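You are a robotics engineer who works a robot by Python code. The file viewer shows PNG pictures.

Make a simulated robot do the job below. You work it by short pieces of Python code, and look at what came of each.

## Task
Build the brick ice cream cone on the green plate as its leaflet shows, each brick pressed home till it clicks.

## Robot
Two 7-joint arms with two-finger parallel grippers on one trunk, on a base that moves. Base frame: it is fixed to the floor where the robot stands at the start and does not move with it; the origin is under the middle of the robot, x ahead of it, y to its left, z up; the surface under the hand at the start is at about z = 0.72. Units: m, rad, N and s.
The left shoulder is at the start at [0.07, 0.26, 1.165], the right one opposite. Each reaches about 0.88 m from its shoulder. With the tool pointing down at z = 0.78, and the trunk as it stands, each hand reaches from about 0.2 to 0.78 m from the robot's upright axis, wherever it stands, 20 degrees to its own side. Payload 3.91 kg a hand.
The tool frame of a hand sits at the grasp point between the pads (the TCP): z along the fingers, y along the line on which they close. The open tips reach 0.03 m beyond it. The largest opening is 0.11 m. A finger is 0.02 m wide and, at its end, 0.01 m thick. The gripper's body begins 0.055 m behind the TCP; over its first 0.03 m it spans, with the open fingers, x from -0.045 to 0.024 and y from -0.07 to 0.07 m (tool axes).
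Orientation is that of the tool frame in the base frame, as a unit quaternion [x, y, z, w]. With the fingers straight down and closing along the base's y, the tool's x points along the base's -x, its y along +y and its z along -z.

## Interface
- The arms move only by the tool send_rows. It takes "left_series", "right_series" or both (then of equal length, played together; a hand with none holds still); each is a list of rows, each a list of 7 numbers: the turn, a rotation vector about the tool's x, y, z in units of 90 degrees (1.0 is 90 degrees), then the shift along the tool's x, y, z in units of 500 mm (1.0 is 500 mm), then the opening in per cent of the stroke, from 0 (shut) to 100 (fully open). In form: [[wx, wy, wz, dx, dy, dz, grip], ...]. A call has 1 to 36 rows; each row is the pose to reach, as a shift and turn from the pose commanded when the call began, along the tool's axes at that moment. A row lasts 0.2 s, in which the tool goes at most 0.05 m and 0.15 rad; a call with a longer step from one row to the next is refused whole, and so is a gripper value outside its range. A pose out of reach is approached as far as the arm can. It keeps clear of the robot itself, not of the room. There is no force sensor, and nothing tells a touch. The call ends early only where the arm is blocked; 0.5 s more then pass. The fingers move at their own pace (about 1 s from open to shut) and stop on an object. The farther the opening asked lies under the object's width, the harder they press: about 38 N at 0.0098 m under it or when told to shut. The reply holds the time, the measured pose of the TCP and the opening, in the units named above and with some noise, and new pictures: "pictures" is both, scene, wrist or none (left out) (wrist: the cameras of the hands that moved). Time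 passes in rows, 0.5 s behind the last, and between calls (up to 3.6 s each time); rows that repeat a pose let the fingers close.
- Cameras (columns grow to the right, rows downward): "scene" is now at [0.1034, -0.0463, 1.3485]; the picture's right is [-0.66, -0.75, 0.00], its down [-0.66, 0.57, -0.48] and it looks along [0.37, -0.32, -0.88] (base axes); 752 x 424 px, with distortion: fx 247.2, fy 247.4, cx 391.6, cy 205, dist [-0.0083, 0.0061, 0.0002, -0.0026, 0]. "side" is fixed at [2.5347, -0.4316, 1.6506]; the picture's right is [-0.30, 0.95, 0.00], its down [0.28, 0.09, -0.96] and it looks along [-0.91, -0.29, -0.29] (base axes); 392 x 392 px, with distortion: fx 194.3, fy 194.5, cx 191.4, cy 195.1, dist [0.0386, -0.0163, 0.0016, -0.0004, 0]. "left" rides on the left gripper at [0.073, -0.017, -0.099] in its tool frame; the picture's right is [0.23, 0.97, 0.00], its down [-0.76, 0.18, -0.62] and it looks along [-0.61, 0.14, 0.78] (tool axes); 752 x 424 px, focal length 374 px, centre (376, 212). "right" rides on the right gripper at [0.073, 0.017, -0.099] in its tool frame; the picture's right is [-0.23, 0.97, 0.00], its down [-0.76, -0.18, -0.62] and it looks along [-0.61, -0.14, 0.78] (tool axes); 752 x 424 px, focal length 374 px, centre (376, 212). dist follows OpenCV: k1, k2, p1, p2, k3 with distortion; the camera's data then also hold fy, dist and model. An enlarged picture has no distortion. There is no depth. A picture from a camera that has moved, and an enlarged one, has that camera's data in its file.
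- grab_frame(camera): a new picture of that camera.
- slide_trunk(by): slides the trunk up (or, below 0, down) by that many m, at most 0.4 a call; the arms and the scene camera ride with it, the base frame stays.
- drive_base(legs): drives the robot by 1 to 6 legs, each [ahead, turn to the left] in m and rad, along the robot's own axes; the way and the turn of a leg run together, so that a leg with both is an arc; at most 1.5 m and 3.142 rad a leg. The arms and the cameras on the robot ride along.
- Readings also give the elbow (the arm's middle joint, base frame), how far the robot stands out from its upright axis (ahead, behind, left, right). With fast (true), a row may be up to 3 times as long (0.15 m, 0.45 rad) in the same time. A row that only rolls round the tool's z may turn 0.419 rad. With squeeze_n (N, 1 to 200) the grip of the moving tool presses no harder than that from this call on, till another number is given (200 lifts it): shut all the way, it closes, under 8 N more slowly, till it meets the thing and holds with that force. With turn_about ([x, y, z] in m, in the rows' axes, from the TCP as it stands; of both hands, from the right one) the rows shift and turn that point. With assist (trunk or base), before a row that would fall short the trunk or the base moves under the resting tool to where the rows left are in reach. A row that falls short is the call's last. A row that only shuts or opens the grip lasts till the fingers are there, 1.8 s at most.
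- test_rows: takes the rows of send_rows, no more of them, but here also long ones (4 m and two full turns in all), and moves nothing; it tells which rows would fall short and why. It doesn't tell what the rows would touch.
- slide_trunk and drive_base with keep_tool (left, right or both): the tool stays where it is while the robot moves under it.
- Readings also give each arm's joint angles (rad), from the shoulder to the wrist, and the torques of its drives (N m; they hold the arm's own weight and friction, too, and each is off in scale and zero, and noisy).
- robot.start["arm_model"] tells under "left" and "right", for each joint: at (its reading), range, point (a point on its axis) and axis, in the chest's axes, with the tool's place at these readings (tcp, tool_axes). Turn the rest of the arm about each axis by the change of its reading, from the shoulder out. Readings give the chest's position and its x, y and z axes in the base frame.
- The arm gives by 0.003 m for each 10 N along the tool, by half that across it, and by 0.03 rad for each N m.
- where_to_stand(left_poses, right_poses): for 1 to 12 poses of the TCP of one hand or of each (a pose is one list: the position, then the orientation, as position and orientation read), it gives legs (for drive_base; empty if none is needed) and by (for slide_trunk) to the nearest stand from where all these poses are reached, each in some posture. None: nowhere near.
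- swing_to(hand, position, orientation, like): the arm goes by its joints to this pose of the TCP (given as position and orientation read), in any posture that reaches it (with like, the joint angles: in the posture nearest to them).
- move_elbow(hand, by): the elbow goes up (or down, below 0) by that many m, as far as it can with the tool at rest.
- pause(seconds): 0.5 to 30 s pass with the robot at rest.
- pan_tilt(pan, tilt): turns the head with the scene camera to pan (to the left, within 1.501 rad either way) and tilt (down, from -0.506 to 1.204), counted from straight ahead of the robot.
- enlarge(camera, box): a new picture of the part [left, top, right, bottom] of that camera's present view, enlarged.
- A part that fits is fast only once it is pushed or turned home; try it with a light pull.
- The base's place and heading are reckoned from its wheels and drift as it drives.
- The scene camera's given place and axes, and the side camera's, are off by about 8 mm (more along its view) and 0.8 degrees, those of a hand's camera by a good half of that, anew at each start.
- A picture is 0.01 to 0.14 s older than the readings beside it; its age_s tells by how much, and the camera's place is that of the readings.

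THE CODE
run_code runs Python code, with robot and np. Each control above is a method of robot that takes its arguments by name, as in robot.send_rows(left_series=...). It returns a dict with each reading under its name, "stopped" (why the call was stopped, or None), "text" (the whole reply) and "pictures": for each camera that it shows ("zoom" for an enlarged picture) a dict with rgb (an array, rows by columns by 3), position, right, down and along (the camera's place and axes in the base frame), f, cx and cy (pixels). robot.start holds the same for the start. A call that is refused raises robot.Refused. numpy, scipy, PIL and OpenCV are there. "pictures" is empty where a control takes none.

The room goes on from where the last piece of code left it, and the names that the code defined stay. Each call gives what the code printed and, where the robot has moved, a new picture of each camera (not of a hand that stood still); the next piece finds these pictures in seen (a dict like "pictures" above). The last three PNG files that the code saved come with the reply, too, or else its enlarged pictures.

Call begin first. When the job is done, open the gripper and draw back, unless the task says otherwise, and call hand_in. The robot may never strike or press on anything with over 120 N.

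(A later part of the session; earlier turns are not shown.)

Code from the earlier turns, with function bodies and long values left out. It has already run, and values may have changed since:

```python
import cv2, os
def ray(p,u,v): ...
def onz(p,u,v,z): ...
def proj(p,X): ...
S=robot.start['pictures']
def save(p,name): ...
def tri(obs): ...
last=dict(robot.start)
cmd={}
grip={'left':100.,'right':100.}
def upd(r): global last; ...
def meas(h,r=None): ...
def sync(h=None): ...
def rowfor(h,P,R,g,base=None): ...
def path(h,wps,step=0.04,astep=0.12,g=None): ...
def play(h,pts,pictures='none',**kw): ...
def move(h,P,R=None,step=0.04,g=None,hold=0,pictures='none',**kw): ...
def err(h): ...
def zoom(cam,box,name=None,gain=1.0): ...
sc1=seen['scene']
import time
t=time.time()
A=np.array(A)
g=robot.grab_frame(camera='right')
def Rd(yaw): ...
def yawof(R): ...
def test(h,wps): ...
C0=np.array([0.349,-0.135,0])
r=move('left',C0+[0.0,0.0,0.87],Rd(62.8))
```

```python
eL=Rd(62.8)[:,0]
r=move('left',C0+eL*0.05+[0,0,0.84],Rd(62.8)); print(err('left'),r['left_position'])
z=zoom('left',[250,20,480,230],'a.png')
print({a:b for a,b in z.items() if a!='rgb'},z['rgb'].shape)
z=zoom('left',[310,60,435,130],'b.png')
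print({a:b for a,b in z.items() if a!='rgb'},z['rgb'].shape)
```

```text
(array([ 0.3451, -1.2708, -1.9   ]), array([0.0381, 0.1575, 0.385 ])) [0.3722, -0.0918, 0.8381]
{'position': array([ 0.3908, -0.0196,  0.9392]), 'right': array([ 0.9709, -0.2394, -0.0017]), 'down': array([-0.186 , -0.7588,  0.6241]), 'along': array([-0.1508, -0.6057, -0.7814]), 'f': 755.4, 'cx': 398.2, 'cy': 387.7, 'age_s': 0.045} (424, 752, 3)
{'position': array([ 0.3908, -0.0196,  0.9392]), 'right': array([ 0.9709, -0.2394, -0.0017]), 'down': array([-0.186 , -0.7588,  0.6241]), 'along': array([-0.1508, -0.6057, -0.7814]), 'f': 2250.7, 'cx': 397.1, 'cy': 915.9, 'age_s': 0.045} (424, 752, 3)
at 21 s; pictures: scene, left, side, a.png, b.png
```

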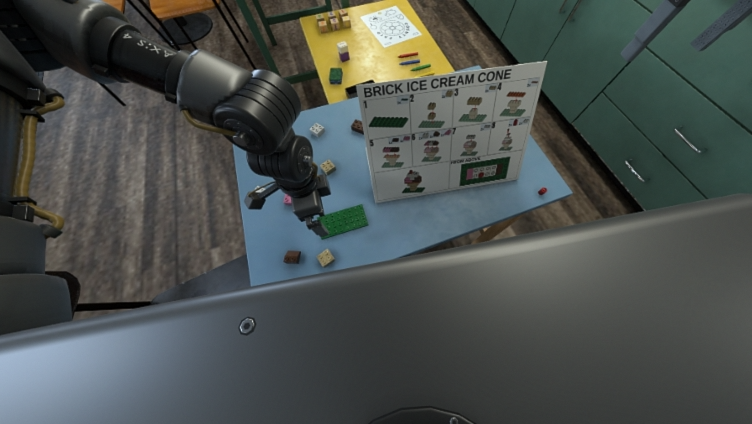

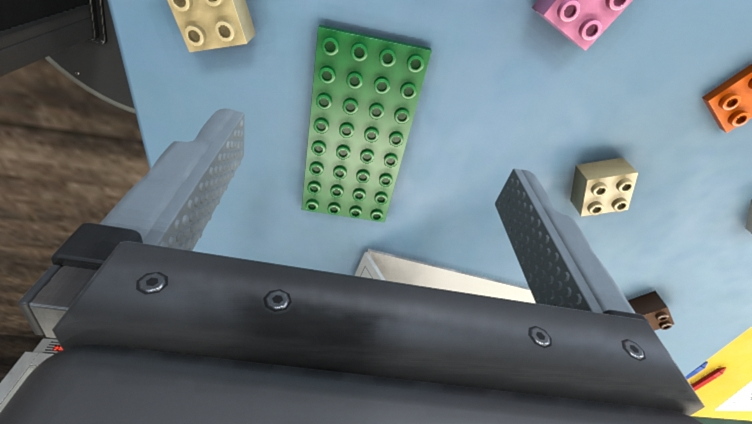

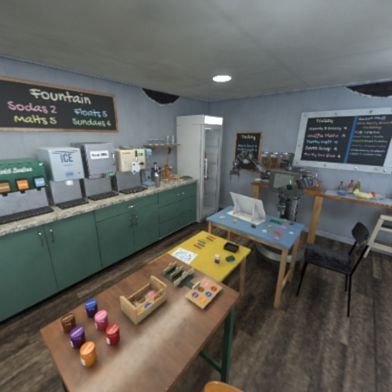

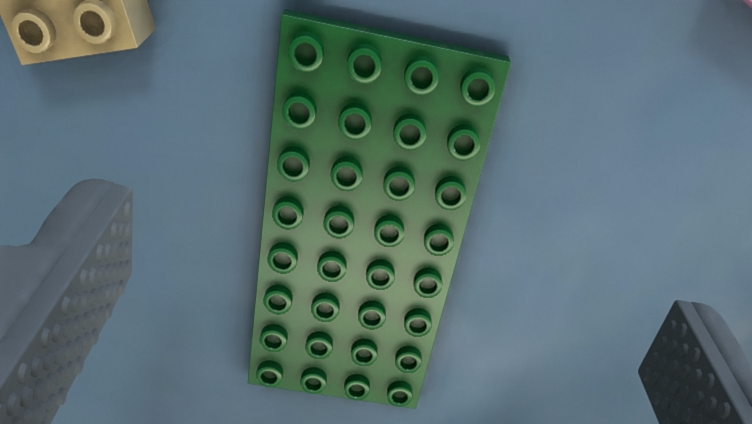

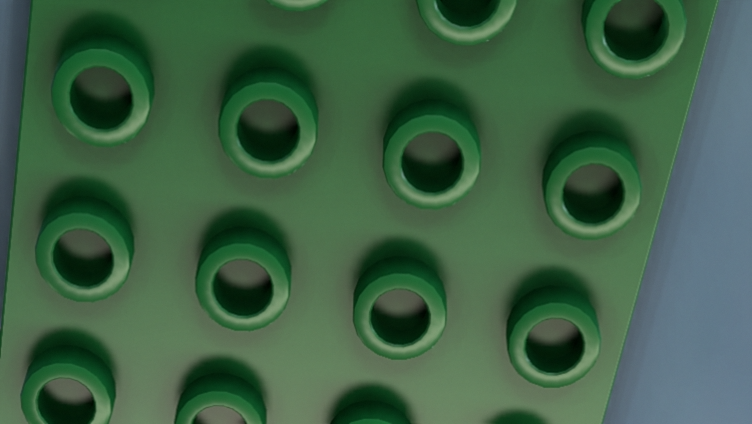

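```python
src=r'''
import numpy as np, cv2
from scipy.spatial.transform import Rotation as Rot
from scipy.ndimage import map_coordinates, gaussian_filter
from PIL import Image
DIM=dict(p=0.016,rin=0.0030,rout=0.0047,sh=0.0045,H=0.0192,Hp=0.0064,gap=0.0001)
def T_(R=None,t=None):
    T=np.eye(4)
    if R is not None: T[:3,:3]=R
    if t is not None: T[:3,3]=t
    return T
def inv(T): return T_(T[:3,:3].T,-T[:3,:3].T@T[:3,3])
def ap(T,X): return np.asarray(X)@T[:3,:3].T+T[:3,3]
def Rz(deg): return Rot.from_euler('z',deg,degrees=True).as_matrix()
def dT(x): return T_(Rot.from_rotvec(x[3:6]).as_matrix(),x[:3])
def vec(T): return np.r_[T[:3,3],Rot.from_matrix(T[:3,:3]).as_rotvec()]
def show6(T): v=vec(T); return np.r_[v[:3]*1000,np.degrees(v[3:])].round(2)
def camT(p):
    R=np.array([p['right'],p['down'],p['along']],float).T
    u,s,vt=np.linalg.svd(R); return T_(u@vt,p['position'])
def boxplanes(lo,hi):
    P=[]
    for i in range(3):
        n=np.zeros(3);n[i]=1;P.append(np.r_[n,hi[i]]);P.append(np.r_[-n,-lo[i]])
    return np.array(P)
def prism(cx,cy,r,z0,z1,n=12):
    a=np.arange(n)*2*np.pi/n
    P=[[np.cos(t),np.sin(t),0,r+cx*np.cos(t)+cy*np.sin(t)] for t in a]
    return np.array(P+[[0,0,1,z1],[0,0,-1,-z0]],float)
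def tplanes(T,P):
    n=P[:,:3]@T[:3,:3].T; return np.c_[n,P[:,3]+n@T[:3,3]]
class Model:
    def __init__(s): s.X=np.zeros((0,3));s.D=np.zeros((0,3));s.K=np.zeros(0,int);s.occ=[];s.C=np.zeros((0,3))
    def add(s,X,D,k,C=None):
        s.X=np.r_[s.X,X];s.D=np.r_[s.D,D];s.K=np.r_[s.K,np.full(len(X),k)]
        s.C=np.r_[s.C,np.zeros_like(X) if C is None else np.tile(C,(len(X),1))]
    def line(s,a,b,k=0,ds=0.001):
        a=np.array(a,float);b=np.array(b,float);L=np.linalg.norm(b-a);n=max(2,int(L/ds))
        t=(np.arange(n)+.5)/n; s.add(a+np.outer(t,b-a),np.tile((b-a)/L,(n,1)),k)
    def circ(s,c,r,k,n=24):
        a=(np.arange(n)+.5)*2*np.pi/n
        s.add(np.array(c)+r*np.c_[np.cos(a),np.sin(a),0*a],np.c_[-np.sin(a),np.cos(a),0*a],k,np.array(c,float))
    def stud(s,x,y,z):
        s.circ([x,y,z+DIM['sh']],DIM['rin'],1); s.circ([x,y,z+DIM['sh']],DIM['rout'],2)
        s.occ.append(prism(x,y,DIM['rout']*0.97,z,z+DIM['sh']))
    def merge(s,m,T,edges=True):
        if edges:
            s.X=np.r_[s.X,ap(T,m.X)];s.D=np.r_[s.D,m.D@T[:3,:3].T];s.K=np.r_[s.K,m.K];s.C=np.r_[s.C,ap(T,m.C)]
        s.occ+= [tplanes(T,P) for P in m.occ]; return s
def brick(nx,ny,H,slope=False):
    # origin: bottom centre; x long axis; slope falls toward +x
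    p=DIM['p'];m=Model();a=nx*p/2-DIM['gap'];b=ny*p/2-DIM['gap']
    if not slope: prof=[(-a,0),(a,0),(a,H),(-a,H)]
    else: prof=[(-a,0),(a,0),(a,DIM.get('lip',0.0034)),(DIM.get('ridge',0.0),H),(-a,H)]
    pl=[[0,1,0,b],[0,-1,0,b]]
    for i,(x,z) in enumerate(prof):
        x2,z2=prof[(i+1)%len(prof)]
        k=3 if (z==0 and z2==0) else 0
        m.line([x,-b,z],[x,b,z],3 if z==0 else 0)
        for y in(-b,b): m.line([x,y,z],[x2,y,z2],k)
        n=np.array([z2-z,0,-(x2-x)]);n/=np.linalg.norm(n);pl.append(list(n)+[n[0]*x+n[2]*z])
    m.occ.append(np.array(pl,float))
    for i in range(nx):
        for j in range(ny):
            x=(i-(nx-1)/2)*p;y=(j-(ny-1)/2)*p
            if slope and x>0: continue
            m.stud(x,y,H)
    return m
def visible(X,o,occ,eps=0.00012):
    ok=np.ones(len(X),bool);D=o-X
    for P in occ:
        num=(P[:,3]-eps)[None]-X@P[:,:3].T; den=D@P[:,:3].T
        with np.errstate(divide='ignore',invalid='ignore'): t=num/den
        t0=np.where(den<0,t,-np.inf).max(1);t1=np.where(den>0,t,np.inf).min(1)
        par=((den==0)&(num<0)).any(1)
        ok&=~((np.maximum(t0,0)<np.minimum(t1,1))&~par)
    return ok
def pj(v,Xc): return np.c_[v['f']*Xc[:,0]/Xc[:,2]+v['cx'],v['f']*Xc[:,1]/Xc[:,2]+v['cy']]
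def prep(v,sig=1.0):
    if '_g' not in v:
        im=np.sqrt(v['rgb'].astype(np.float32)+8)*16
        v['_g']=[gaussian_filter(im[...,c],sig) for c in range(3)]
    return v['_g']
PIX=-0.5
def search(v,m,Tco,rng,occ=(),kinds=(0,1,2,3),thr=1.2,sel=None):
    # Tco: object -> camera ; occ: extra occluders in the camera frame ; rng in m
    Xc=ap(Tco,m.X);uv=pj(v,Xc);H,W=v['rgb'].shape[:2]
    ok=(Xc[:,2]>0.02)&(uv[:,0]>6)&(uv[:,0]<W-7)&(uv[:,1]>6)&(uv[:,1]<H-7)&np.isin(m.K,kinds)
    if sel is not None: ok&=sel
    o=inv(Tco)[:3,3]
    k2=m.K==2
    if k2.any():
        rad=m.X-m.C; vd=o-m.X; vd[:,2]=0
        ok&=~(k2&((rad*vd).sum(1)>-0.15*np.linalg.norm(rad,axis=1)*np.linalg.norm(vd,axis=1)))
    i=np.where(ok)[0]
    i=i[visible(m.X[i],o,m.occ)]
    if len(occ) and len(i): i=i[visible(Xc[i],np.zeros(3),occ)]
    if len(i)==0: return i,np.zeros((0,2)),np.zeros((0,2)),np.zeros(0),i
    uv=uv[i];t=pj(v,ap(Tco,m.X[i]+m.D[i]*1e-4))-uv;t/=np.linalg.norm(t,axis=1)[:,None]+1e-12;n=np.c_[-t[:,1],t[:,0]]
    sc=v['f']/Xc[i,2]; R=max(2.5,rng*np.median(sc)); s=np.arange(-np.ceil(R)-1,np.ceil(R)+1.01,0.5)
    G=0;g=prep(v);al=max(1.0,0.0002*np.median(sc))
    for c in range(3):
        pr=0
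        for a in(-al,0,al):
            P=uv[:,None]+a*t[:,None]+s[None,:,None]*n[:,None]+PIX
            pr=pr+map_coordinates(g[c],[P[...,1],P[...,0]],order=1,mode='nearest')/3
        G=G+(pr[:,2:]-pr[:,:-2])**2
    G=np.sqrt(G/3);s=s[1:-1]
    mx=np.zeros_like(G,bool);mx[:,1:-1]=(G[:,1:-1]>=G[:,:-2])&(G[:,1:-1]>G[:,2:])
    sco=np.where(mx&(G>thr),np.sqrt(G)*np.exp(-0.5*(s/(0.8*R))**2),0);j=sco.argmax(1);q=np.arange(len(i));good=sco[q,j]>0
    j=np.clip(j,1,len(s)-2);a,b,c=G[q,j-1],G[q,j],G[q,j+1]
    d=s[j]+0.5*np.clip(0.5*(a-c)/np.minimum(a-2*b+c,-1e-9),-1,1)
    return i[good],(uv+d[:,None]*n)[good],n[good],b[good],i
def fit(views,m,T0,dof=(0,1,2,3,4,5),rngs=(0.003,0.002,0.001,0.0006,0.0004,0.0004),kinds=(0,1,2,3),prior=None,sel=None,thr=1.2):
    # views: list of dicts with rgb,f,cx,cy,Tcw (frame of T0 -> camera), occ (camera frame)
    T=T0.copy();dof=list(dof)
    for rng in rngs:
        M=[search(v,m,v['Tcw']@T,rng,v.get('occ',()),kinds,sel=sel,thr=thr) for v in views]
        def res(T):
            o=[]
            for v,(i,uv,n,g,_) in zip(views,M):
                Xc=ap(v['Tcw']@T,m.X[i]); o.append(((pj(v,Xc)-uv)*n).sum(1)*Xc[:,2]/v['f'])
            return np.concatenate(o)
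        g=np.concatenate([x[3] for x in M]);w0=np.minimum(g/5,1)
        if len(g)<10: return T,dict(n=0,rms=9,sd=np.zeros(6),frac=0,M=M)
        for it in range(6):
            r=res(T);J=[]
            for k in dof:
                e=np.zeros(6);e[k]=1e-6;J.append((res(T@dT(e))-r)/1e-6)
            J=np.array(J).T;c=max(rng*0.35,0.00012);w=w0/(1+(r/c)**2)**2
            A=J.T@(J*w[:,None])/0.0003**2;b=J.T@(w*r)/0.0003**2
            if prior is not None:
                pw=1/np.array(prior,float)[dof]**2;A=A+np.diag(pw);b=b+pw*vec(inv(T0)@T)[dof]
            x=np.zeros(6);x[dof]=-np.linalg.solve(A+1e-6*np.eye(len(dof)),b);T=T@dT(x)
    r=res(T);sd=np.zeros(6);sd[dof]=np.sqrt(np.diag(np.linalg.inv(A+1e-6*np.eye(len(dof)))))
    nv=sum(len(x[4]) for x in M)
    return T,dict(n=len(r),rms=round(float(np.sqrt((w*r*r).sum()/w.sum())*1000),3),frac=round(float((np.abs(r)<0.0002).sum()/max(nv,1)),2),sd=np.r_[sd[:3]*1000,np.degrees(sd[3:])].round(2),M=M)
def overlay(v,items,gain=1.0,up=1):
    im=np.clip(v['rgb'].astype(float)*gain,0,255).astype(np.uint8)
    if up!=1: im=cv2.resize(im,None,fx=up,fy=up,interpolation=cv2.INTER_CUBIC)
    im=np.ascontiguousarray(im)
    for it in items:
        m,T,col=it[:3];occ=it[3] if len(it)>3 else v.get('occ',())
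        Tco=v['Tcw']@T;Xc=ap(Tco,m.X);ok=(Xc[:,2]>0.02)&visible(m.X,inv(Tco)[:3,3],m.occ)
        if len(occ): ok&=visible(Xc,np.zeros(3),occ)
        for u in pj(v,Xc[ok]):
            if abs(u[0])<5000 and abs(u[1])<5000: cv2.circle(im,(int(((u[0]+PIX+.5)*up-.5)*16),int(((u[1]+PIX+.5)*up-.5)*16)),14,col,-1,cv2.LINE_AA,4)
    return im
def inf(d): return {k:v for k,v in d.items() if k!='M'}
'''
open('/workdir/vis.py','w').write(src) if os.access('/workdir',os.W_OK) else None
exec(src)
za=zoom('left',[250,20,480,230]); za['Tcw']=inv(camT(za))
corn=np.array([[283,13],[511,61],[416,408],[248,381]],float)
obj=np.array([[-.064,-.032,0],[-.064,.032,0],[.064,.032,0],[.064,-.032,0]])
K=np.array([[za['f'],0,za['cx']],[0,za['f'],za['cy']],[0,0,1]])
ok,rv,tv=cv2.solvePnP(obj,corn,K,None,flags=cv2.SOLVEPNP_IPPE)
Tp=camT(za)@T_(Rot.from_rotvec(rv[:,0]).as_matrix(),tv[:,0])@T_(None,[0,0,-DIM['Hp']])
print(show6(Tp))
mp=brick(8,4,DIM['Hp'])
Tp2,I=fit([za],mp,Tp,rngs=(0.0015,0.001,0.0006,0.0004,0.0004),kinds=(0,1,2)); print(show6(Tp2),inf(I))
save(overlay(za,[(mp,Tp2,(255,0,0))],up=2),'a.png')
zb=zoom('left',[310,20,435,90]); zb['Tcw']=za['Tcw']
save(overlay(zb,[(mp,Tp2,(255,0,0))],gain=1.5,up=2),'b.png')
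```

```text
[ 350.53 -130.55  710.83   -0.43   -0.98 -115.01]
[ 350.57 -130.14  712.55   -0.61   -0.37 -114.9 ] {'n': 1510, 'rms': 0.081, 'frac': 0.72, 'sd': array([0.07, 0.02, 0.12, 0.11, 0.08, 0.03])}
at 21 s; pictures: a.png, b.png
```

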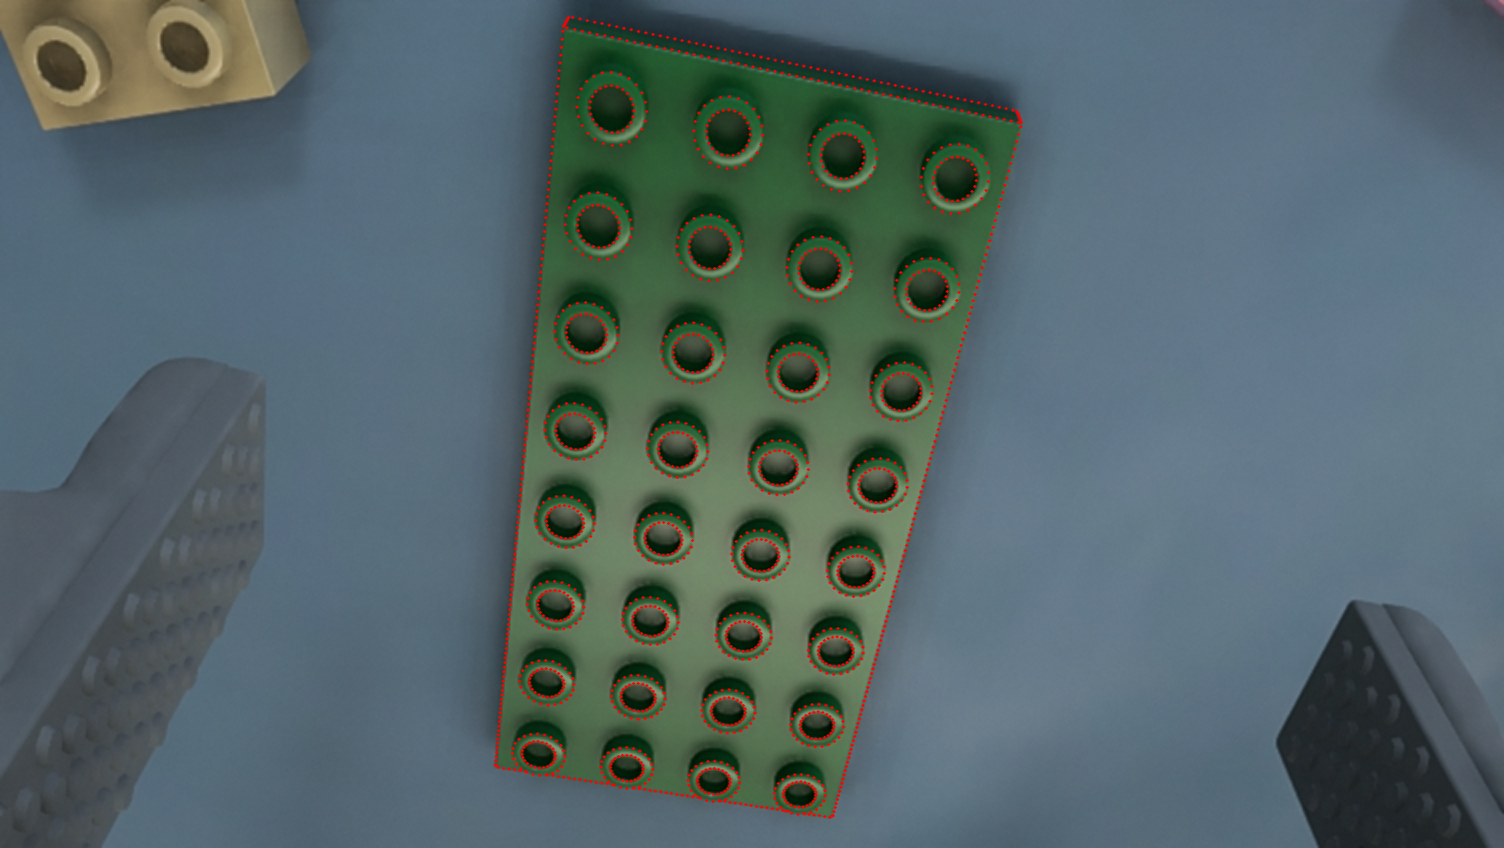

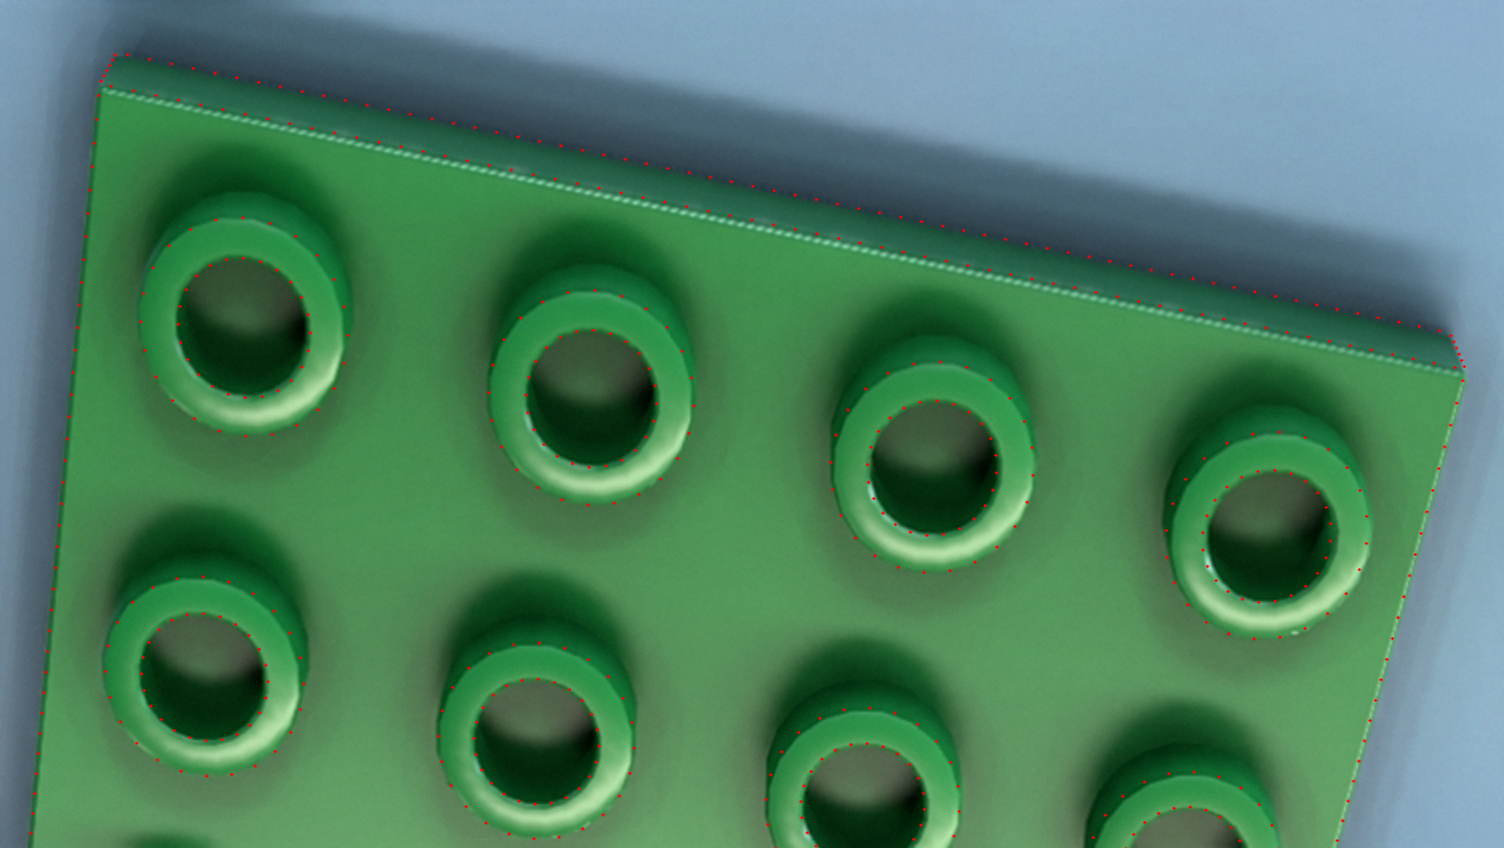

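```python
def nominal(h):
    az=np.radians(-13.1 if h=='left' else 13.1); t=np.radians(38.57)
    rad=np.array([np.cos(az),np.sin(az),0]); right=np.array([-np.sin(az),np.cos(az),0])
    al=-rad*np.sin(t)+np.array([0,0,np.cos(t)]); dn=np.cross(al,right)
    return T_(np.array([right,dn,al]).T,rad*0.075+[0,0,-0.099])
NOM={h:nominal(h) for h in('left','right')}
HE={h:NOM[h].copy() for h in NOM}
for h in NOM:
    P,R=meas(h,robot.start); print(h,show6(inv(NOM[h])@inv(T_(R,P))@camT(S[h])))
P,R=meas('left'); print(show6(inv(NOM['left'])@inv(T_(R,P))@camT(za)))
def toolocc(w):
    o=[boxplanes([-0.06,-0.09,-0.085],[0.026,0.09,-0.053])]
    for s in(-1,1):
        ys=sorted([s*(w/2-0.0003),s*(w/2+0.014)]); o.append(boxplanes([-0.0115,ys[0],-0.06],[0.0115,ys[1],0.0315]))
        ys=sorted([s*(w/2-0.0003),s*(w/2+0.024)]); o.append(boxplanes([-0.0135,ys[0],-0.06],[0.0135,ys[1],0.008]))
    return o
def toolT(h,p): return camT(p)@inv(NOM[h])
def boxfor(h,Xt,margin=12,minw=126):
    Xc=ap(inv(HE[h]),Xt); uv=pj(dict(f=374.1,cx=376,cy=212),Xc)
    lo=np.maximum(uv.min(0)-margin,0);hi=np.minimum(uv.max(0)+margin,[752,424]);c=(lo+hi)/2
    w=min(max(hi[0]-lo[0],(hi[1]-lo[1])*752/424,minw),752);hh=w*424/752
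    x0=np.clip(c[0]-w/2,0,752-w);y0=np.clip(c[1]-hh/2,0,424-hh)
    return [int(x0),int(y0),int(x0+w),int(y0+hh)]
def hview(h,box):
    z=zoom(h,box); z['Twt']=toolT(h,z); z['h']=h; z['w']=last[h+'_width']; setv(z); return z
def setv(z,Twt=None):
    h=z['h']; z['Tcw']=inv((z['Twt'] if Twt is None else Twt)@HE[h]); z['occ']=[tplanes(inv(HE[h]),P) for P in toolocc(z['w'])]
def curT(h): P,R=meas(h); return T_(R,P)
TP=Tp2.copy()
CAL={'left':[],'right':[]}
def calview(h):
    v=hview(h,boxfor(h,ap(inv(curT(h))@TP,mp.X)))
    T,I=fit([v],mp,TP,dof=(0,1,5),rngs=(0.005,0.004,0.003,0.002),kinds=(0,1,2))
    T,I=fit([v],mp,T,rngs=(0.002,0.0015,0.001,0.0006,0.0004,0.0004),kinds=(0,1,2))
    v['Tco']=v['Tcw']@T; v['I']=inf(I); v['cmd']=T_(cmd[h][1],cmd[h][0]); v['q']=last[h+'_joint angles']; CAL[h].append(v)
    print(show6(T),inf(I),err(h)[0]); return v
def lookpose(h,yaw,tx,ty,dist,target,vrow=110):
    R=Rd(yaw)@Rot.from_euler('xy',[tx,ty],degrees=True).as_matrix()
    d=np.array([0,(vrow-212)/374.1,1]);d/=np.linalg.norm(d)
    return target-R@ap(HE[h],d*dist),R
tg=TP[:3,3]+[0,0,0.008]
calview('left')
for yaw,tx,ty,dist in [(65,0,0,0.2),(95,0,0,0.21),(105,0,-15,0.21),(65,15,0,0.21),(65,-15,0,0.21),(65,0,-20,0.21),(65,0,15,0.22),(30,0,0,0.21),(0,0,0,0.22),(30,0,0,0.29),(65,0,0,0.29)]:
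    P,R=lookpose('left',yaw,tx,ty,dist,tg)
    low=min((P+R@np.array([0,s*0.06,0.03]))[2] for s in(-1,1))
    print(yaw,tx,ty,P,'low',round(low,3),'cam',P+R@HE['left'][:3,3], test('left',[(P,R)])[:60])
```

```text
left [-0.1  -0.88 -0.34  0.06  0.11  0.11]
right [ 0.52 -2.08  0.13 -0.    0.05 -0.14]
[ 0.67  1.66 -1.36 -0.05 -0.04  0.15]
[ 351.01 -129.34  710.84   -0.38   -1.05 -114.84] {'n': 1484, 'rms': 0.093, 'frac': 0.43, 'sd': array([0.09, 0.03, 0.16, 0.15, 0.11, 0.04])} [ 0.3451 -1.2708 -1.9   ]
65 0 0 [ 0.3514 -0.1261  0.8052] low 0.775 cam [ 0.3669 -0.0527  0.9042] every row is in reach
95 0 0 [ 0.348  -0.1224  0.8144] low 0.784 cam [ 0.3247 -0.0511  0.9134] every row is in reach
105 0 -15 [ 0.3405 -0.0998  0.8091] low 0.78 cam [ 0.2992 -0.0113  0.8859] every row is in reach
65 15 0 [ 0.3743 -0.1325  0.8117] low 0.767 cam [ 0.4135 -0.0702  0.9117] every row is in reach
65 -15 0 [ 0.3303 -0.112   0.8107] low 0.766 cam [ 0.3231 -0.028   0.9019] every row is in reach
65 0 -20 [ 0.3656 -0.0935  0.806 ] low 0.778 cam [0.3935 0.0066 0.8741] every row is in reach
65 0 15 [ 0.3416 -0.1428  0.8231] low 0.794 cam [ 0.3452 -0.0949  0.9376] every row is in reach
30 0 0 [ 0.3565 -0.1246  0.8144] low 0.784 cam [ 0.4113 -0.0733  0.9134] every row is in reach
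0 0 0 [ 0.3623 -0.1274  0.8236] low 0.794 cam [ 0.4354 -0.1104  0.9226] every row is in reach
30 0 0 [ 0.3796 -0.103   0.8879] low 0.858 cam [ 0.4344 -0.0517  0.9869] every row is in reach
65 0 0 [ 0.3588 -0.0912  0.8879] low 0.858 cam [ 0.3742 -0.0178  0.9869] every row is in reach
at 21 s; pictures: scene, side, 044_zoom.png
```

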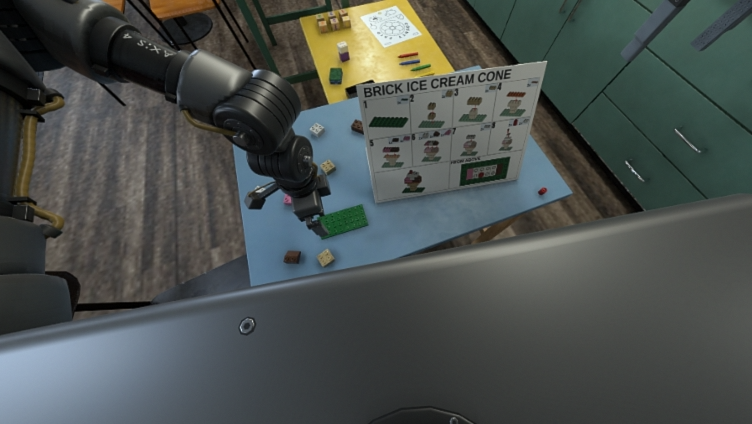

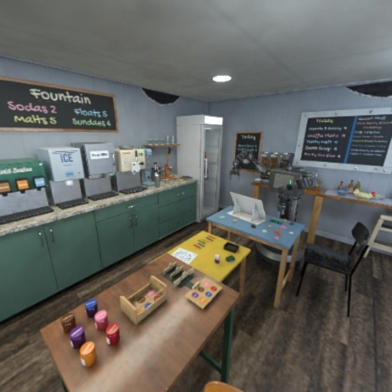

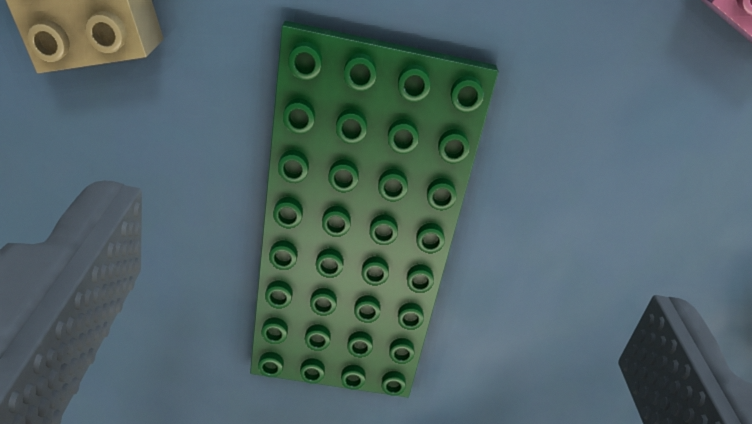

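```python
def gradim(v,sig):
    key='_gr%.1f'%sig
    if key not in v:
        im=np.sqrt(v['rgb'].astype(np.float32)+8)*16
        im=cv2.GaussianBlur(im,(0,0),sig)
        gx=cv2.Sobel(im,cv2.CV_32F,1,0,ksize=3)/8;gy=cv2.Sobel(im,cv2.CV_32F,0,1,ksize=3)/8
        v[key]=np.stack([(gx*gx).mean(2),(gx*gy).mean(2),(gy*gy).mean(2)],-1)*sig**2
    return v[key]
def coarse(views,m,T0,ranges,kinds=(0,1,2),sig_m=0.00035,maxpts=500,sel=None):
    # ranges: {dof:(half,step)}
    import itertools
    ks=list(ranges);grid=list(itertools.product(*[np.arange(-round(ranges[k][0]/ranges[k][1]),round(ranges[k][0]/ranges[k][1])+1)*ranges[k][1] for k in ks]))
    xs=np.zeros((len(grid),6));xs[:,ks]=grid
    Rs=Rot.from_rotvec(xs[:,3:]).as_matrix();tot=np.zeros(len(xs));N=0
    for v in views:
        Tco=v['Tcw']@T0;i=search(v,m,Tco,0.0003,v.get('occ',()),kinds,sel=sel)[4]
        if len(i)==0: continue
        if len(i)>maxpts: i=np.random.RandomState(0).choice(i,maxpts,replace=False)
        Xc=ap(Tco,m.X[i]);uv=pj(v,Xc);t=pj(v,ap(Tco,m.X[i]+m.D[i]*1e-4))-uv;t/=np.linalg.norm(t,axis=1)[:,None]+1e-12;n=np.c_[-t[:,1],t[:,0]]
        G=gradim(v,round(max(0.8,sig_m*v['f']/np.median(Xc[:,2])),1));H,W=G.shape[:2];N+=len(i)
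        for a in range(0,len(xs),2000):
            X=np.einsum('kij,nj->kni',Rs[a:a+2000],m.X[i])+xs[a:a+2000,None,:3];X=ap(Tco,X)
            u=np.clip((v['f']*X[...,0]/X[...,2]+v['cx']).astype(int),0,W-1);w=np.clip((v['f']*X[...,1]/X[...,2]+v['cy']).astype(int),0,H-1)
            g=G[w,u];al=g[...,0]*n[:,0]**2+2*g[...,1]*n[:,0]*n[:,1]+g[...,2]*n[:,1]**2;ot=g[...,0]+g[...,2]-al
            e=np.sqrt(np.maximum(al,0))-np.sqrt(np.maximum(ot,0))
            tot[a:a+2000]+=np.tanh(e/5).sum(1)
    k=tot.argmax();return T0@dT(xs[k]),tot[k]/max(N,1)
def fitplate(v,T0):
    T,s=coarse([v],mp,T0,{0:(0.007,0.0007),1:(0.007,0.0007),2:(0.008,0.002),5:(0.014,0.014)})
    T,I=fit([v],mp,T,rngs=(0.001,0.0008,0.0006,0.0005,0.0004,0.0004),kinds=(0,1,2)); return T,I
def calview(h):
    v=hview(h,boxfor(h,ap(inv(curT(h))@TP,mp.X)))
    T,I=fitplate(v,TP)
    v['Tco']=v['Tcw']@T; v['I']=inf(I); v['cmd']=T_(cmd[h][1],cmd[h][0]); v['q']=last[h+'_joint angles']; v['read']=curT(h); CAL[h].append(v)
    print(show6(T),I['rms'],I['frac'],err(h)[0]); return v
CAL['left']=[]
t=time.time()
calview('left')
for yaw,tx,ty,dist in [(65,0,0,0.2),(95,0,0,0.21),(105,0,-15,0.21),(65,15,0,0.215),(65,-15,0,0.215),(65,0,-20,0.21),(65,0,10,0.22),(30,0,0,0.21),(0,0,0,0.22),(30,0,0,0.29),(65,0,0,0.29)]:
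    P,R=lookpose('left',yaw,tx,ty,dist,tg)
    r=move('left',P,R,hold=2)
    if r['stopped']: break
    v=calview('left')
print(time.time()-t)
ims=[cv2.resize(overlay(v,[(mp,inv(v['Tcw'])@v['Tco'],(255,0,0))]),None,fx=.6,fy=.6,interpolation=cv2.INTER_AREA) for v in CAL['left']]
save(np.vstack([np.hstack(ims[i:i+3]) for i in range(0,12,3)]),'a.png')
```

```text
[ 350.51 -130.11  712.62   -0.75   -0.19 -114.99] 0.08 0.66 [ 0.3451 -1.2708 -1.9   ]
[ 350.51 -127.96  711.22   -0.3     0.12 -114.86] 0.074 0.71 [ 1.0715 -0.2375 -2.9116]
[ 355.21 -127.43  712.42   -0.23    0.19 -114.84] 0.07 0.76 [-0.5437  0.1167  0.2052]
[ 355.69 -127.93  714.73   -0.14   -0.01 -114.91] 0.077 0.71 [-0.8238 -0.4286  0.8518]
[ 348.23 -126.51  710.68   -0.6     0.16 -114.82] 0.074 0.75 [ 0.6858 -0.1472  0.4749]
[ 352.44 -128.76  712.52   -0.39   -0.13 -114.95] 0.075 0.7 [ 0.767  -0.2819  1.5607]
[ 348.7  -131.11  713.55   -0.71   -0.17 -114.91] 0.077 0.83 [-0.108   0.2317 -0.3277]
[ 350.89 -126.65  711.15   -0.63    0.59 -114.9 ] 0.074 0.75 [0.1756 0.5925 0.5431]
[ 346.14 -127.23  711.82   -0.56    0.31 -114.9 ] 0.073 0.77 [ 0.1966 -0.1113 -0.1948]
[ 344.82 -124.37  713.46    0.07    0.02 -114.9 ] 0.068 0.8 [ 1.3595 -0.7971  1.322 ]
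[ 346.65 -127.22  712.     -0.5     0.65 -115.04] 0.075 0.72 [ 0.3741  0.851  -1.6601]
[ 351.23 -129.43  712.02   -0.36    0.34 -114.99] 0.076 0.68 [ 0.0252 -0.098  -0.7601]
71.4692006111145
at 39 s; pictures: scene, left, side, a.png
```

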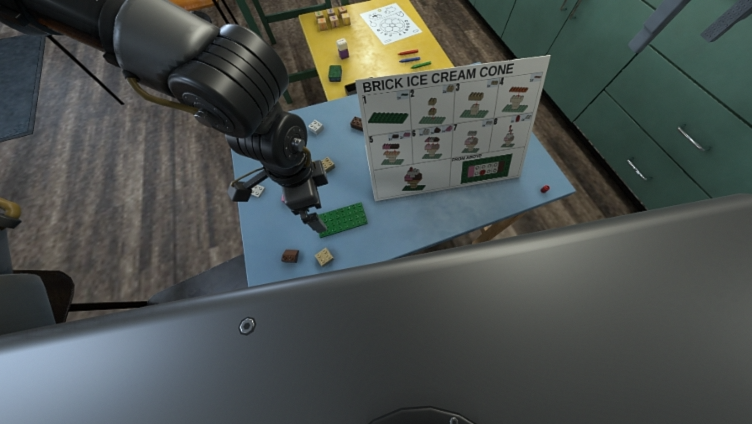

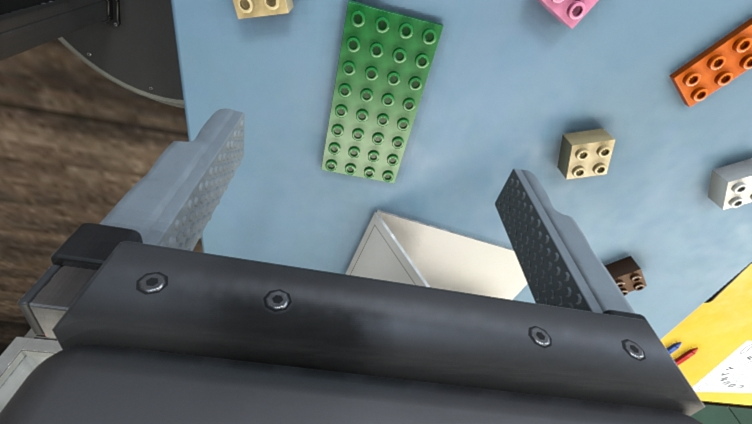

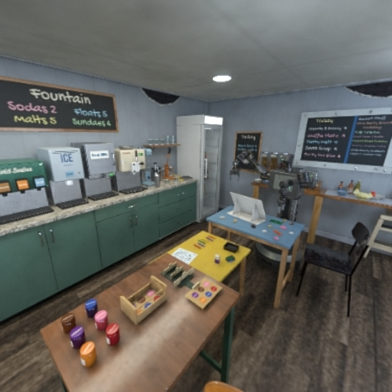

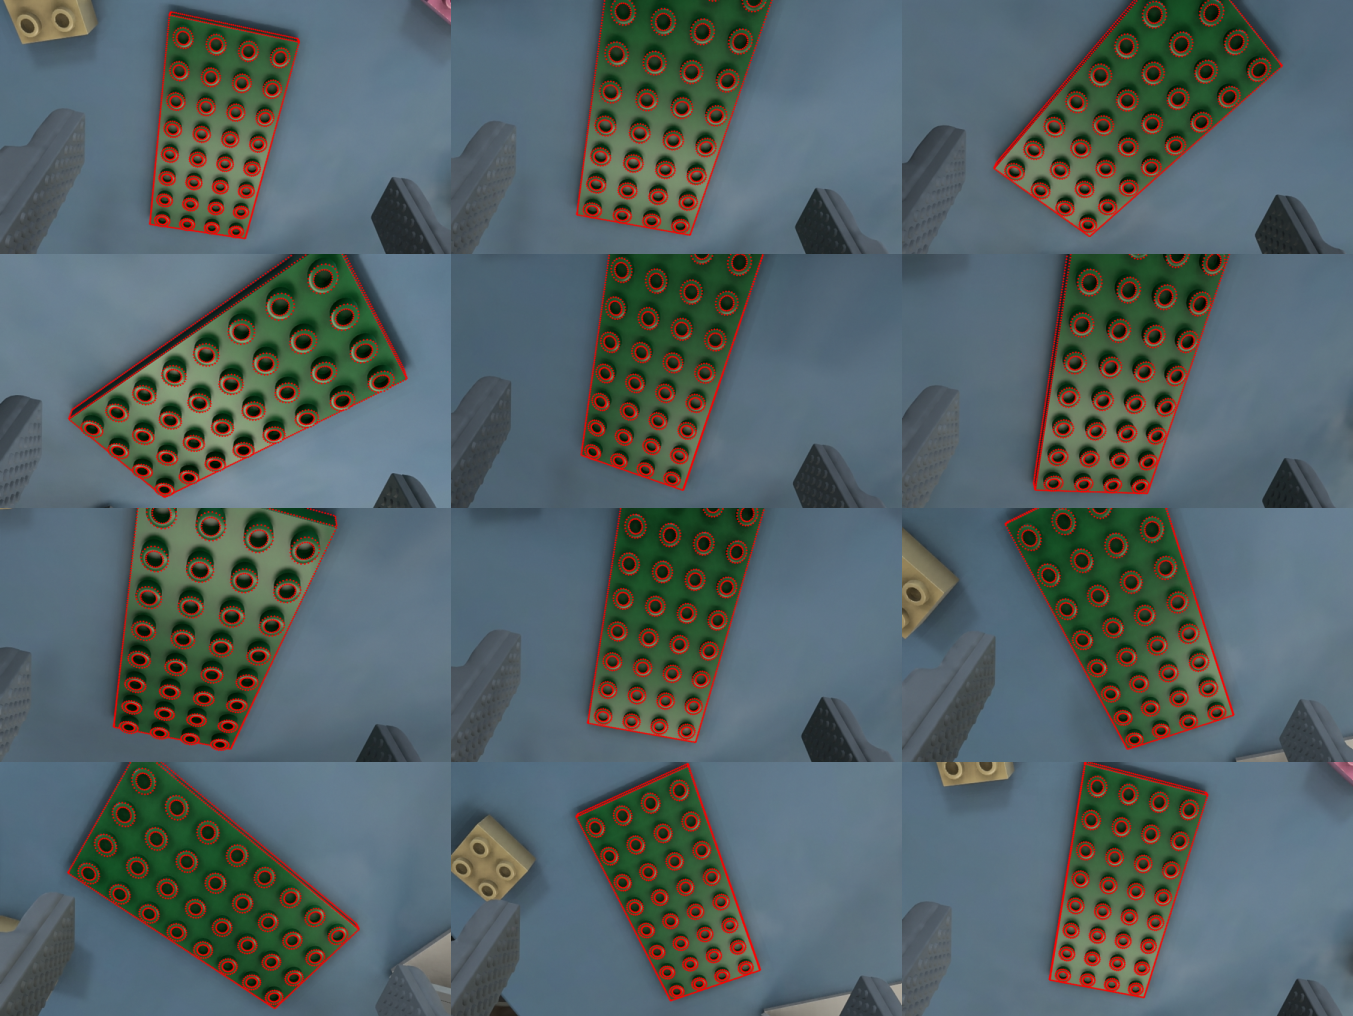

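```python
from scipy.optimize import least_squares
def bundle(views,fitf=True):
    data=[]
    for v in views:
        i,uv,n,g,_=search(v,mp,v['Tco'],0.0005,v['occ'],(0,1,2,3)); data.append((i,uv,n,np.minimum(g/5,1)))
    rad=mp.X-mp.C; rad/=np.linalg.norm(rad,axis=1)[:,None]+1e-12
    def X_(q):
        X=mp.X.copy();k1=mp.K==1;k2=mp.K==2;k0=(mp.K==0)|(mp.K==3)
        X[k1]+=rad[k1]*q[0];X[k2]+=rad[k2]*q[1];X[k1|k2,2]+=q[2]
        X[k0,0]+=np.sign(X[k0,0])*q[3];X[k0,1]+=np.sign(X[k0,1])*q[3];X[mp.K==3,2]-=q[4]
        return X
    def res(x):
        X=X_(x[:5]*1e-3);o=[]
        for k,(v,(i,uv,n,w)) in enumerate(zip(views,data)):
            Xc=ap(v['Tco']@dT(x[6+6*k:12+6*k]*[1e-3,1e-3,1e-3,1e-2,1e-2,1e-2]),X[i]);vv=dict(v,f=v['f']*(1+x[5]*0.01*fitf))
            o.append(((pj(vv,Xc)-uv)*n).sum(1)*Xc[:,2]/v['f']*1000*w)
        return np.concatenate(o)
    s=least_squares(res,np.zeros(6+6*len(views)),loss='cauchy',f_scale=0.08,max_nfev=15)
    return s
s=bundle(CAL['left']); print('d rin,rout,sh,size,Hp,f%',s.x[:6], np.median(np.abs(s.fun)))
def handeye(h,key='Twt',scale=True,views=None,flat=True):
    V=views or CAL[h]
    def res(x):
        X=NOM[h]@dT(x[:6]); W=TP@dT(x[6:12]); o=[]
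        for v in V:
            Tco=v['Tco'].copy();Tco[:3,3]*=1+x[12]*scale
            e=vec(inv(W)@v[key]@X@Tco); o.append(np.r_[e[:3]/0.0007,e[3:]/np.radians([.2,.2,.1])])
        if flat: o.append(W[:2,2]/np.radians(0.05))
        o.append(x[:3]/0.004);o.append(x[3:6]/np.radians(0.5));o.append([x[12]/0.05])
        return np.concatenate(o)
    s=least_squares(res,np.zeros(13),x_scale=1e-3);sd=np.sqrt(np.diag(np.linalg.inv(s.jac.T@s.jac)))
    X=NOM[h]@dT(s.x[:6]);W=TP@dT(s.x[6:12]);E=s.fun[:6*len(V)].reshape(-1,6)*[.7,.7,.7,.2,.2,.1]
    print(key,'cam in tool',X[:3,3]*1000,'d',show6(dT(s.x[:6])),'\n plate',show6(W),'scale',s.x[12],'\n sd',sd*1000,'\n rms',np.sqrt((E**2).mean(0)))
    return X,W,E
for key in('Twt','read','cmd'): X,W,E=handeye('left',key)
X,W,E=handeye('left','Twt',False); print(E)
```

```text
d rin,rout,sh,size,Hp,f% [-0.0987 -0.078  -0.3477 -0.2599 -0.0369 -0.6566] 0.06320894265401912
Twt cam in tool [  77.4409  -20.7566 -105.8443] d [-2.66  0.26 -8.55  0.21  0.27  0.09] 
 plate [ 350.56 -121.55  720.51   -0.03    0.04 -114.82] scale -0.00912317848799766 
 sd [0.6851 0.9091 1.5984 1.1785 3.0955 3.6187 0.4398 0.4527 1.2054 0.7949
 0.7993 4.5801 6.2718] 
 rms [0.5303 0.6809 0.7586 0.2147 0.1903 0.0636]
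read cam in tool [  76.3438  -20.7078 -105.3659] d [-2.87  0.8  -7.5   0.22  0.36  0.02] 
 plate [ 350.76 -122.32  720.53   -0.05    0.03 -114.76] scale -0.012539874303195878 
 sd [0.684  0.9087 1.597  1.1787 3.0911 3.611  0.4399 0.4524 1.2043 0.7949
 0.7993 4.5711 6.2706] 
 rms [0.5222 0.2682 1.0375 0.1753 0.1886 0.0845]
cmd cam in tool [  77.9185  -21.7126 -107.6069] d [ -3.49   0.82 -10.35   0.24   0.47  -0.02] 
 plate [ 350.24 -121.56  720.12   -0.06    0.03 -114.75] scale 0.00048480078233342007 
 sd [0.6869 0.9048 1.5963 1.178  3.0747 3.5981 0.4399 0.4523 1.1989 0.7948
 0.7991 4.5502 6.2741] 
 rms [0.3757 0.4304 0.5731 0.2937 0.2221 0.0953]
Twt cam in tool [  78.3066  -20.9979 -107.5233] d [ -2.7    0.6  -10.42   0.21   0.27   0.09] 
 plate [ 350.53 -121.46  720.2    -0.03    0.04 -114.82] scale 0.0 
 sd [ 0.6881  0.8784  0.9476  1.1783  3.0944  3.6181  0.4377  0.4501  1.1869
  0.7948  0.7993  4.5791 50.    ] 
 rms [0.5955 0.6804 0.7055 0.2149 0.1903 0.0636]
[[ 1.4095  0.8909  0.4677  0.0601 -0.3582 -0.0812]
 [-0.2398 -0.4768 -0.727   0.0345  0.1145  0.0533]
 [-0.3454  0.8982  0.4637 -0.1436  0.2671  0.0758]
 [-0.5193 -0.2193  0.9133 -0.0452  0.2267  0.0513]
 [-0.7116 -0.8369 -0.7794 -0.1321 -0.0669  0.024 ]
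 [-0.419  -0.3221 -0.5395  0.1736 -0.0949  0.0226]
 [ 0.8782 -0.7625 -1.0404  0.011  -0.3111  0.0716]
 [-0.1969 -0.5907  0.1148 -0.4383  0.0884 -0.0299]
 [ 0.2367 -0.5273 -0.1487 -0.1045 -0.1524  0.0071]
 [-0.3391  0.4091  1.4629  0.3892 -0.0189  0.0138]
 [-0.1302  0.3697 -0.1228 -0.3205  0.0394 -0.1327]
 [ 0.3767  1.1676 -0.0648 -0.148   0.1642 -0.0757]]
at 39 s; pictures: none, as the robot has not moved
```

```python
FS={'left':1.0,'right':1.0}
DIM.update(rin=0.0029,rout=0.00462,sh=0.0042,gap=0.0003)
for rep in range(2):
    mp=brick(8,4,DIM['Hp'])
    for v in CAL['left']:
        T,I=fit([v],mp,inv(v['Tcw'])@v['Tco'],rngs=(0.0008,0.0005,0.0004,0.0004),kinds=(0,1,2)); v['Tco']=v['Tcw']@T; v['I']=inf(I)
    print([v['I']['frac'] for v in CAL['left']])
    s=bundle(CAL['left']); print('d rin,rout,sh,size,Hp,f%',s.x[:6], np.median(np.abs(s.fun)), np.sqrt(np.diag(np.linalg.inv(s.jac.T@s.jac)))[:6]*0.1)
    x=s.x*1e-3; DIM['rin']+=x[0];DIM['rout']+=x[1];DIM['sh']+=x[2];DIM['gap']-=x[3]
    FS['left']*=1+s.x[5]*0.01
    for k,v in enumerate(CAL['left']):
        v['f']*=1+s.x[5]*0.01; v['Tco']=v['Tco']@dT(s.x[6+6*k:12+6*k]*[1e-3,1e-3,1e-3,1e-2,1e-2,1e-2])
    print(DIM,FS)
for key in('Twt','read','cmd'): X,W,E=handeye('left',key)
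```

```text
[0.77, 0.82, 0.87, 0.89, 0.83, 0.88, 0.95, 0.83, 0.85, 0.91, 0.79, 0.74]
d rin,rout,sh,size,Hp,f% [ 0.0011 -0.0041 -0.0524 -0.0644 -0.0209 -0.6563] 0.06317875885085003 [0.0019 0.0043 0.0124 0.0047 0.0321 0.0491]
{'p': 0.016, 'rin': np.float64(0.002901058277383835), 'rout': np.float64(0.00461594078745093), 'sh': np.float64(0.0041476048875950106), 'H': 0.0192, 'Hp': 0.0064, 'gap': np.float64(0.00036442382976250383)} {'left': np.float64(0.9934372661526347), 'right': 1.0}
[0.77, 0.84, 0.87, 0.89, 0.85, 0.88, 0.93, 0.84, 0.86, 0.91, 0.77, 0.75]
d rin,rout,sh,size,Hp,f% [-0.0003  0.0011 -0.0007 -0.0029 -0.0077 -0.0176] 0.06356434975230674 [0.0019 0.0042 0.0122 0.0046 0.032  0.0488]
{'p': 0.016, 'rin': np.float64(0.0029007488083909664), 'rout': np.float64(0.004617057546473262), 'sh': np.float64(0.004146926237337961), 'H': 0.0192, 'Hp': 0.0064, 'gap': np.float64(0.00036733199761308457)} {'left': np.float64(0.9932624343843517), 'right': 1.0}
Twt cam in tool [  77.6014  -20.7304 -105.7271] d [-2.6   0.07 -8.55  0.14  0.23  0.14] 
 plate [ 350.57 -121.35  720.56   -0.02    0.07 -114.88] scale -0.0007318845182552867 
 sd [0.6857 0.9088 1.5984 1.1785 3.0983 3.6148 0.44   0.4527 1.2053 0.7949
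 0.7992 4.5787 6.3246] 
 rms [0.4576 0.6988 0.7233 0.2053 0.1277 0.0691]
read cam in tool [  76.5065  -20.6839 -105.257 ] d [-2.81  0.61 -7.51  0.15  0.32  0.07] 
 plate [ 350.77 -122.13  720.58   -0.04    0.06 -114.82] scale -0.004137978999475312 
 sd [0.6846 0.9085 1.5969 1.1787 3.0938 3.6071 0.44   0.4525 1.2043 0.795
 0.7992 4.5697 6.3233] 
 rms [0.4889 0.2486 0.9668 0.1906 0.1378 0.1027]
cmd cam in tool [  78.0805  -21.6778 -107.4903] d [ -3.42   0.63 -10.36   0.17   0.43   0.03] 
 plate [ 350.24 -121.36  720.18   -0.05    0.06 -114.82] scale 0.00894399759850835 
 sd [0.6875 0.9045 1.5962 1.178  3.0775 3.5942 0.4401 0.4524 1.1988 0.7949
 0.799  4.5488 6.3269] 
 rms [0.3404 0.4183 0.5314 0.2553 0.2099 0.0946]
at 39 s; pictures: none, as the robot has not moved
```

```python
def hview(h,box):
    z=zoom(h,box); z['f']*=FS[h]; z['Twt']=toolT(h,z); z['h']=h; z['w']=last[h+'_width']; z['cmd']=T_(cmd[h][1],cmd[h][0]); z['read']=curT(h); setv(z); return z
Xs=[handeye('left',k,False) for k in('Twt','read','cmd')]
HE['left']=NOM['left']@dT(np.mean([vec(inv(NOM['left'])@x[0]) for x in Xs],0))
TP=T_(Rz(-114.84),np.mean([x[1][:3,3] for x in Xs],0)); print(show6(TP),HE['left'][:3,3])
def fingermodel(w):
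    m=Model()
    for s in(-1,1):
        y=s*w/2
        m.line([-0.01,y,0.03],[0.01,y,0.03]); m.line([-0.01,y,0.03],[-0.01,y,-0.03]); m.line([0.01,y,0.03],[0.01,y,-0.03]); m.line([0.01,y,0.03],[0.01,y+s*0.01,0.03])
    return m
v1=hview('left',[165,95,315,180]); v2=hview('left',[450,160,600,245])
fm=fingermodel(0.1102)
save(np.vstack([overlay(v,[(fm,v['Twt'],(255,0,0),())],gain=1.5) for v in(v1,v2)]),'a.png')
```

```text
Twt cam in tool [  77.6704  -20.7496 -105.8606] d [-2.61  0.09 -8.7   0.14  0.23  0.14] 
 plate [ 350.56 -121.34  720.53   -0.02    0.07 -114.88] scale 0.0 
 sd [ 0.6854  0.8778  0.9475  1.1785  3.098   3.6147  0.4377  0.4501  1.1869
  0.7949  0.7992  4.5785 50.    ] 
 rms [0.4623 0.6988 0.716  0.2053 0.1277 0.0691]
read cam in tool [  76.8959  -20.795  -106.0113] d [-2.83  0.77 -8.35  0.15  0.32  0.07] 
 plate [ 350.75 -122.09  720.44   -0.04    0.06 -114.83] scale 0.0 
 sd [ 0.6855  0.8777  0.9461  1.1785  3.0933  3.6069  0.4378  0.4498  1.1858
  0.795   0.7992  4.5692 50.    ] 
 rms [0.4755 0.2559 0.9627 0.1907 0.1377 0.1027]
cmd cam in tool [  77.2405  -21.4332 -105.8597] d [-3.37  0.3  -8.54  0.17  0.43  0.03] 
 plate [ 350.28 -121.44  720.48   -0.05    0.06 -114.82] scale 0.0 
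 sd [ 0.6833  0.8725  0.9441  1.1782  3.0784  3.5946  0.4379  0.4496  1.1802
  0.7949  0.799   4.5497 50.    ] 
 rms [0.4269 0.4092 0.6292 0.2552 0.2101 0.0946]
[ 350.53 -121.62  720.48   -0.     -0.   -114.84] [ 0.0773 -0.021  -0.1059]
at 39 s; pictures: a.png
```

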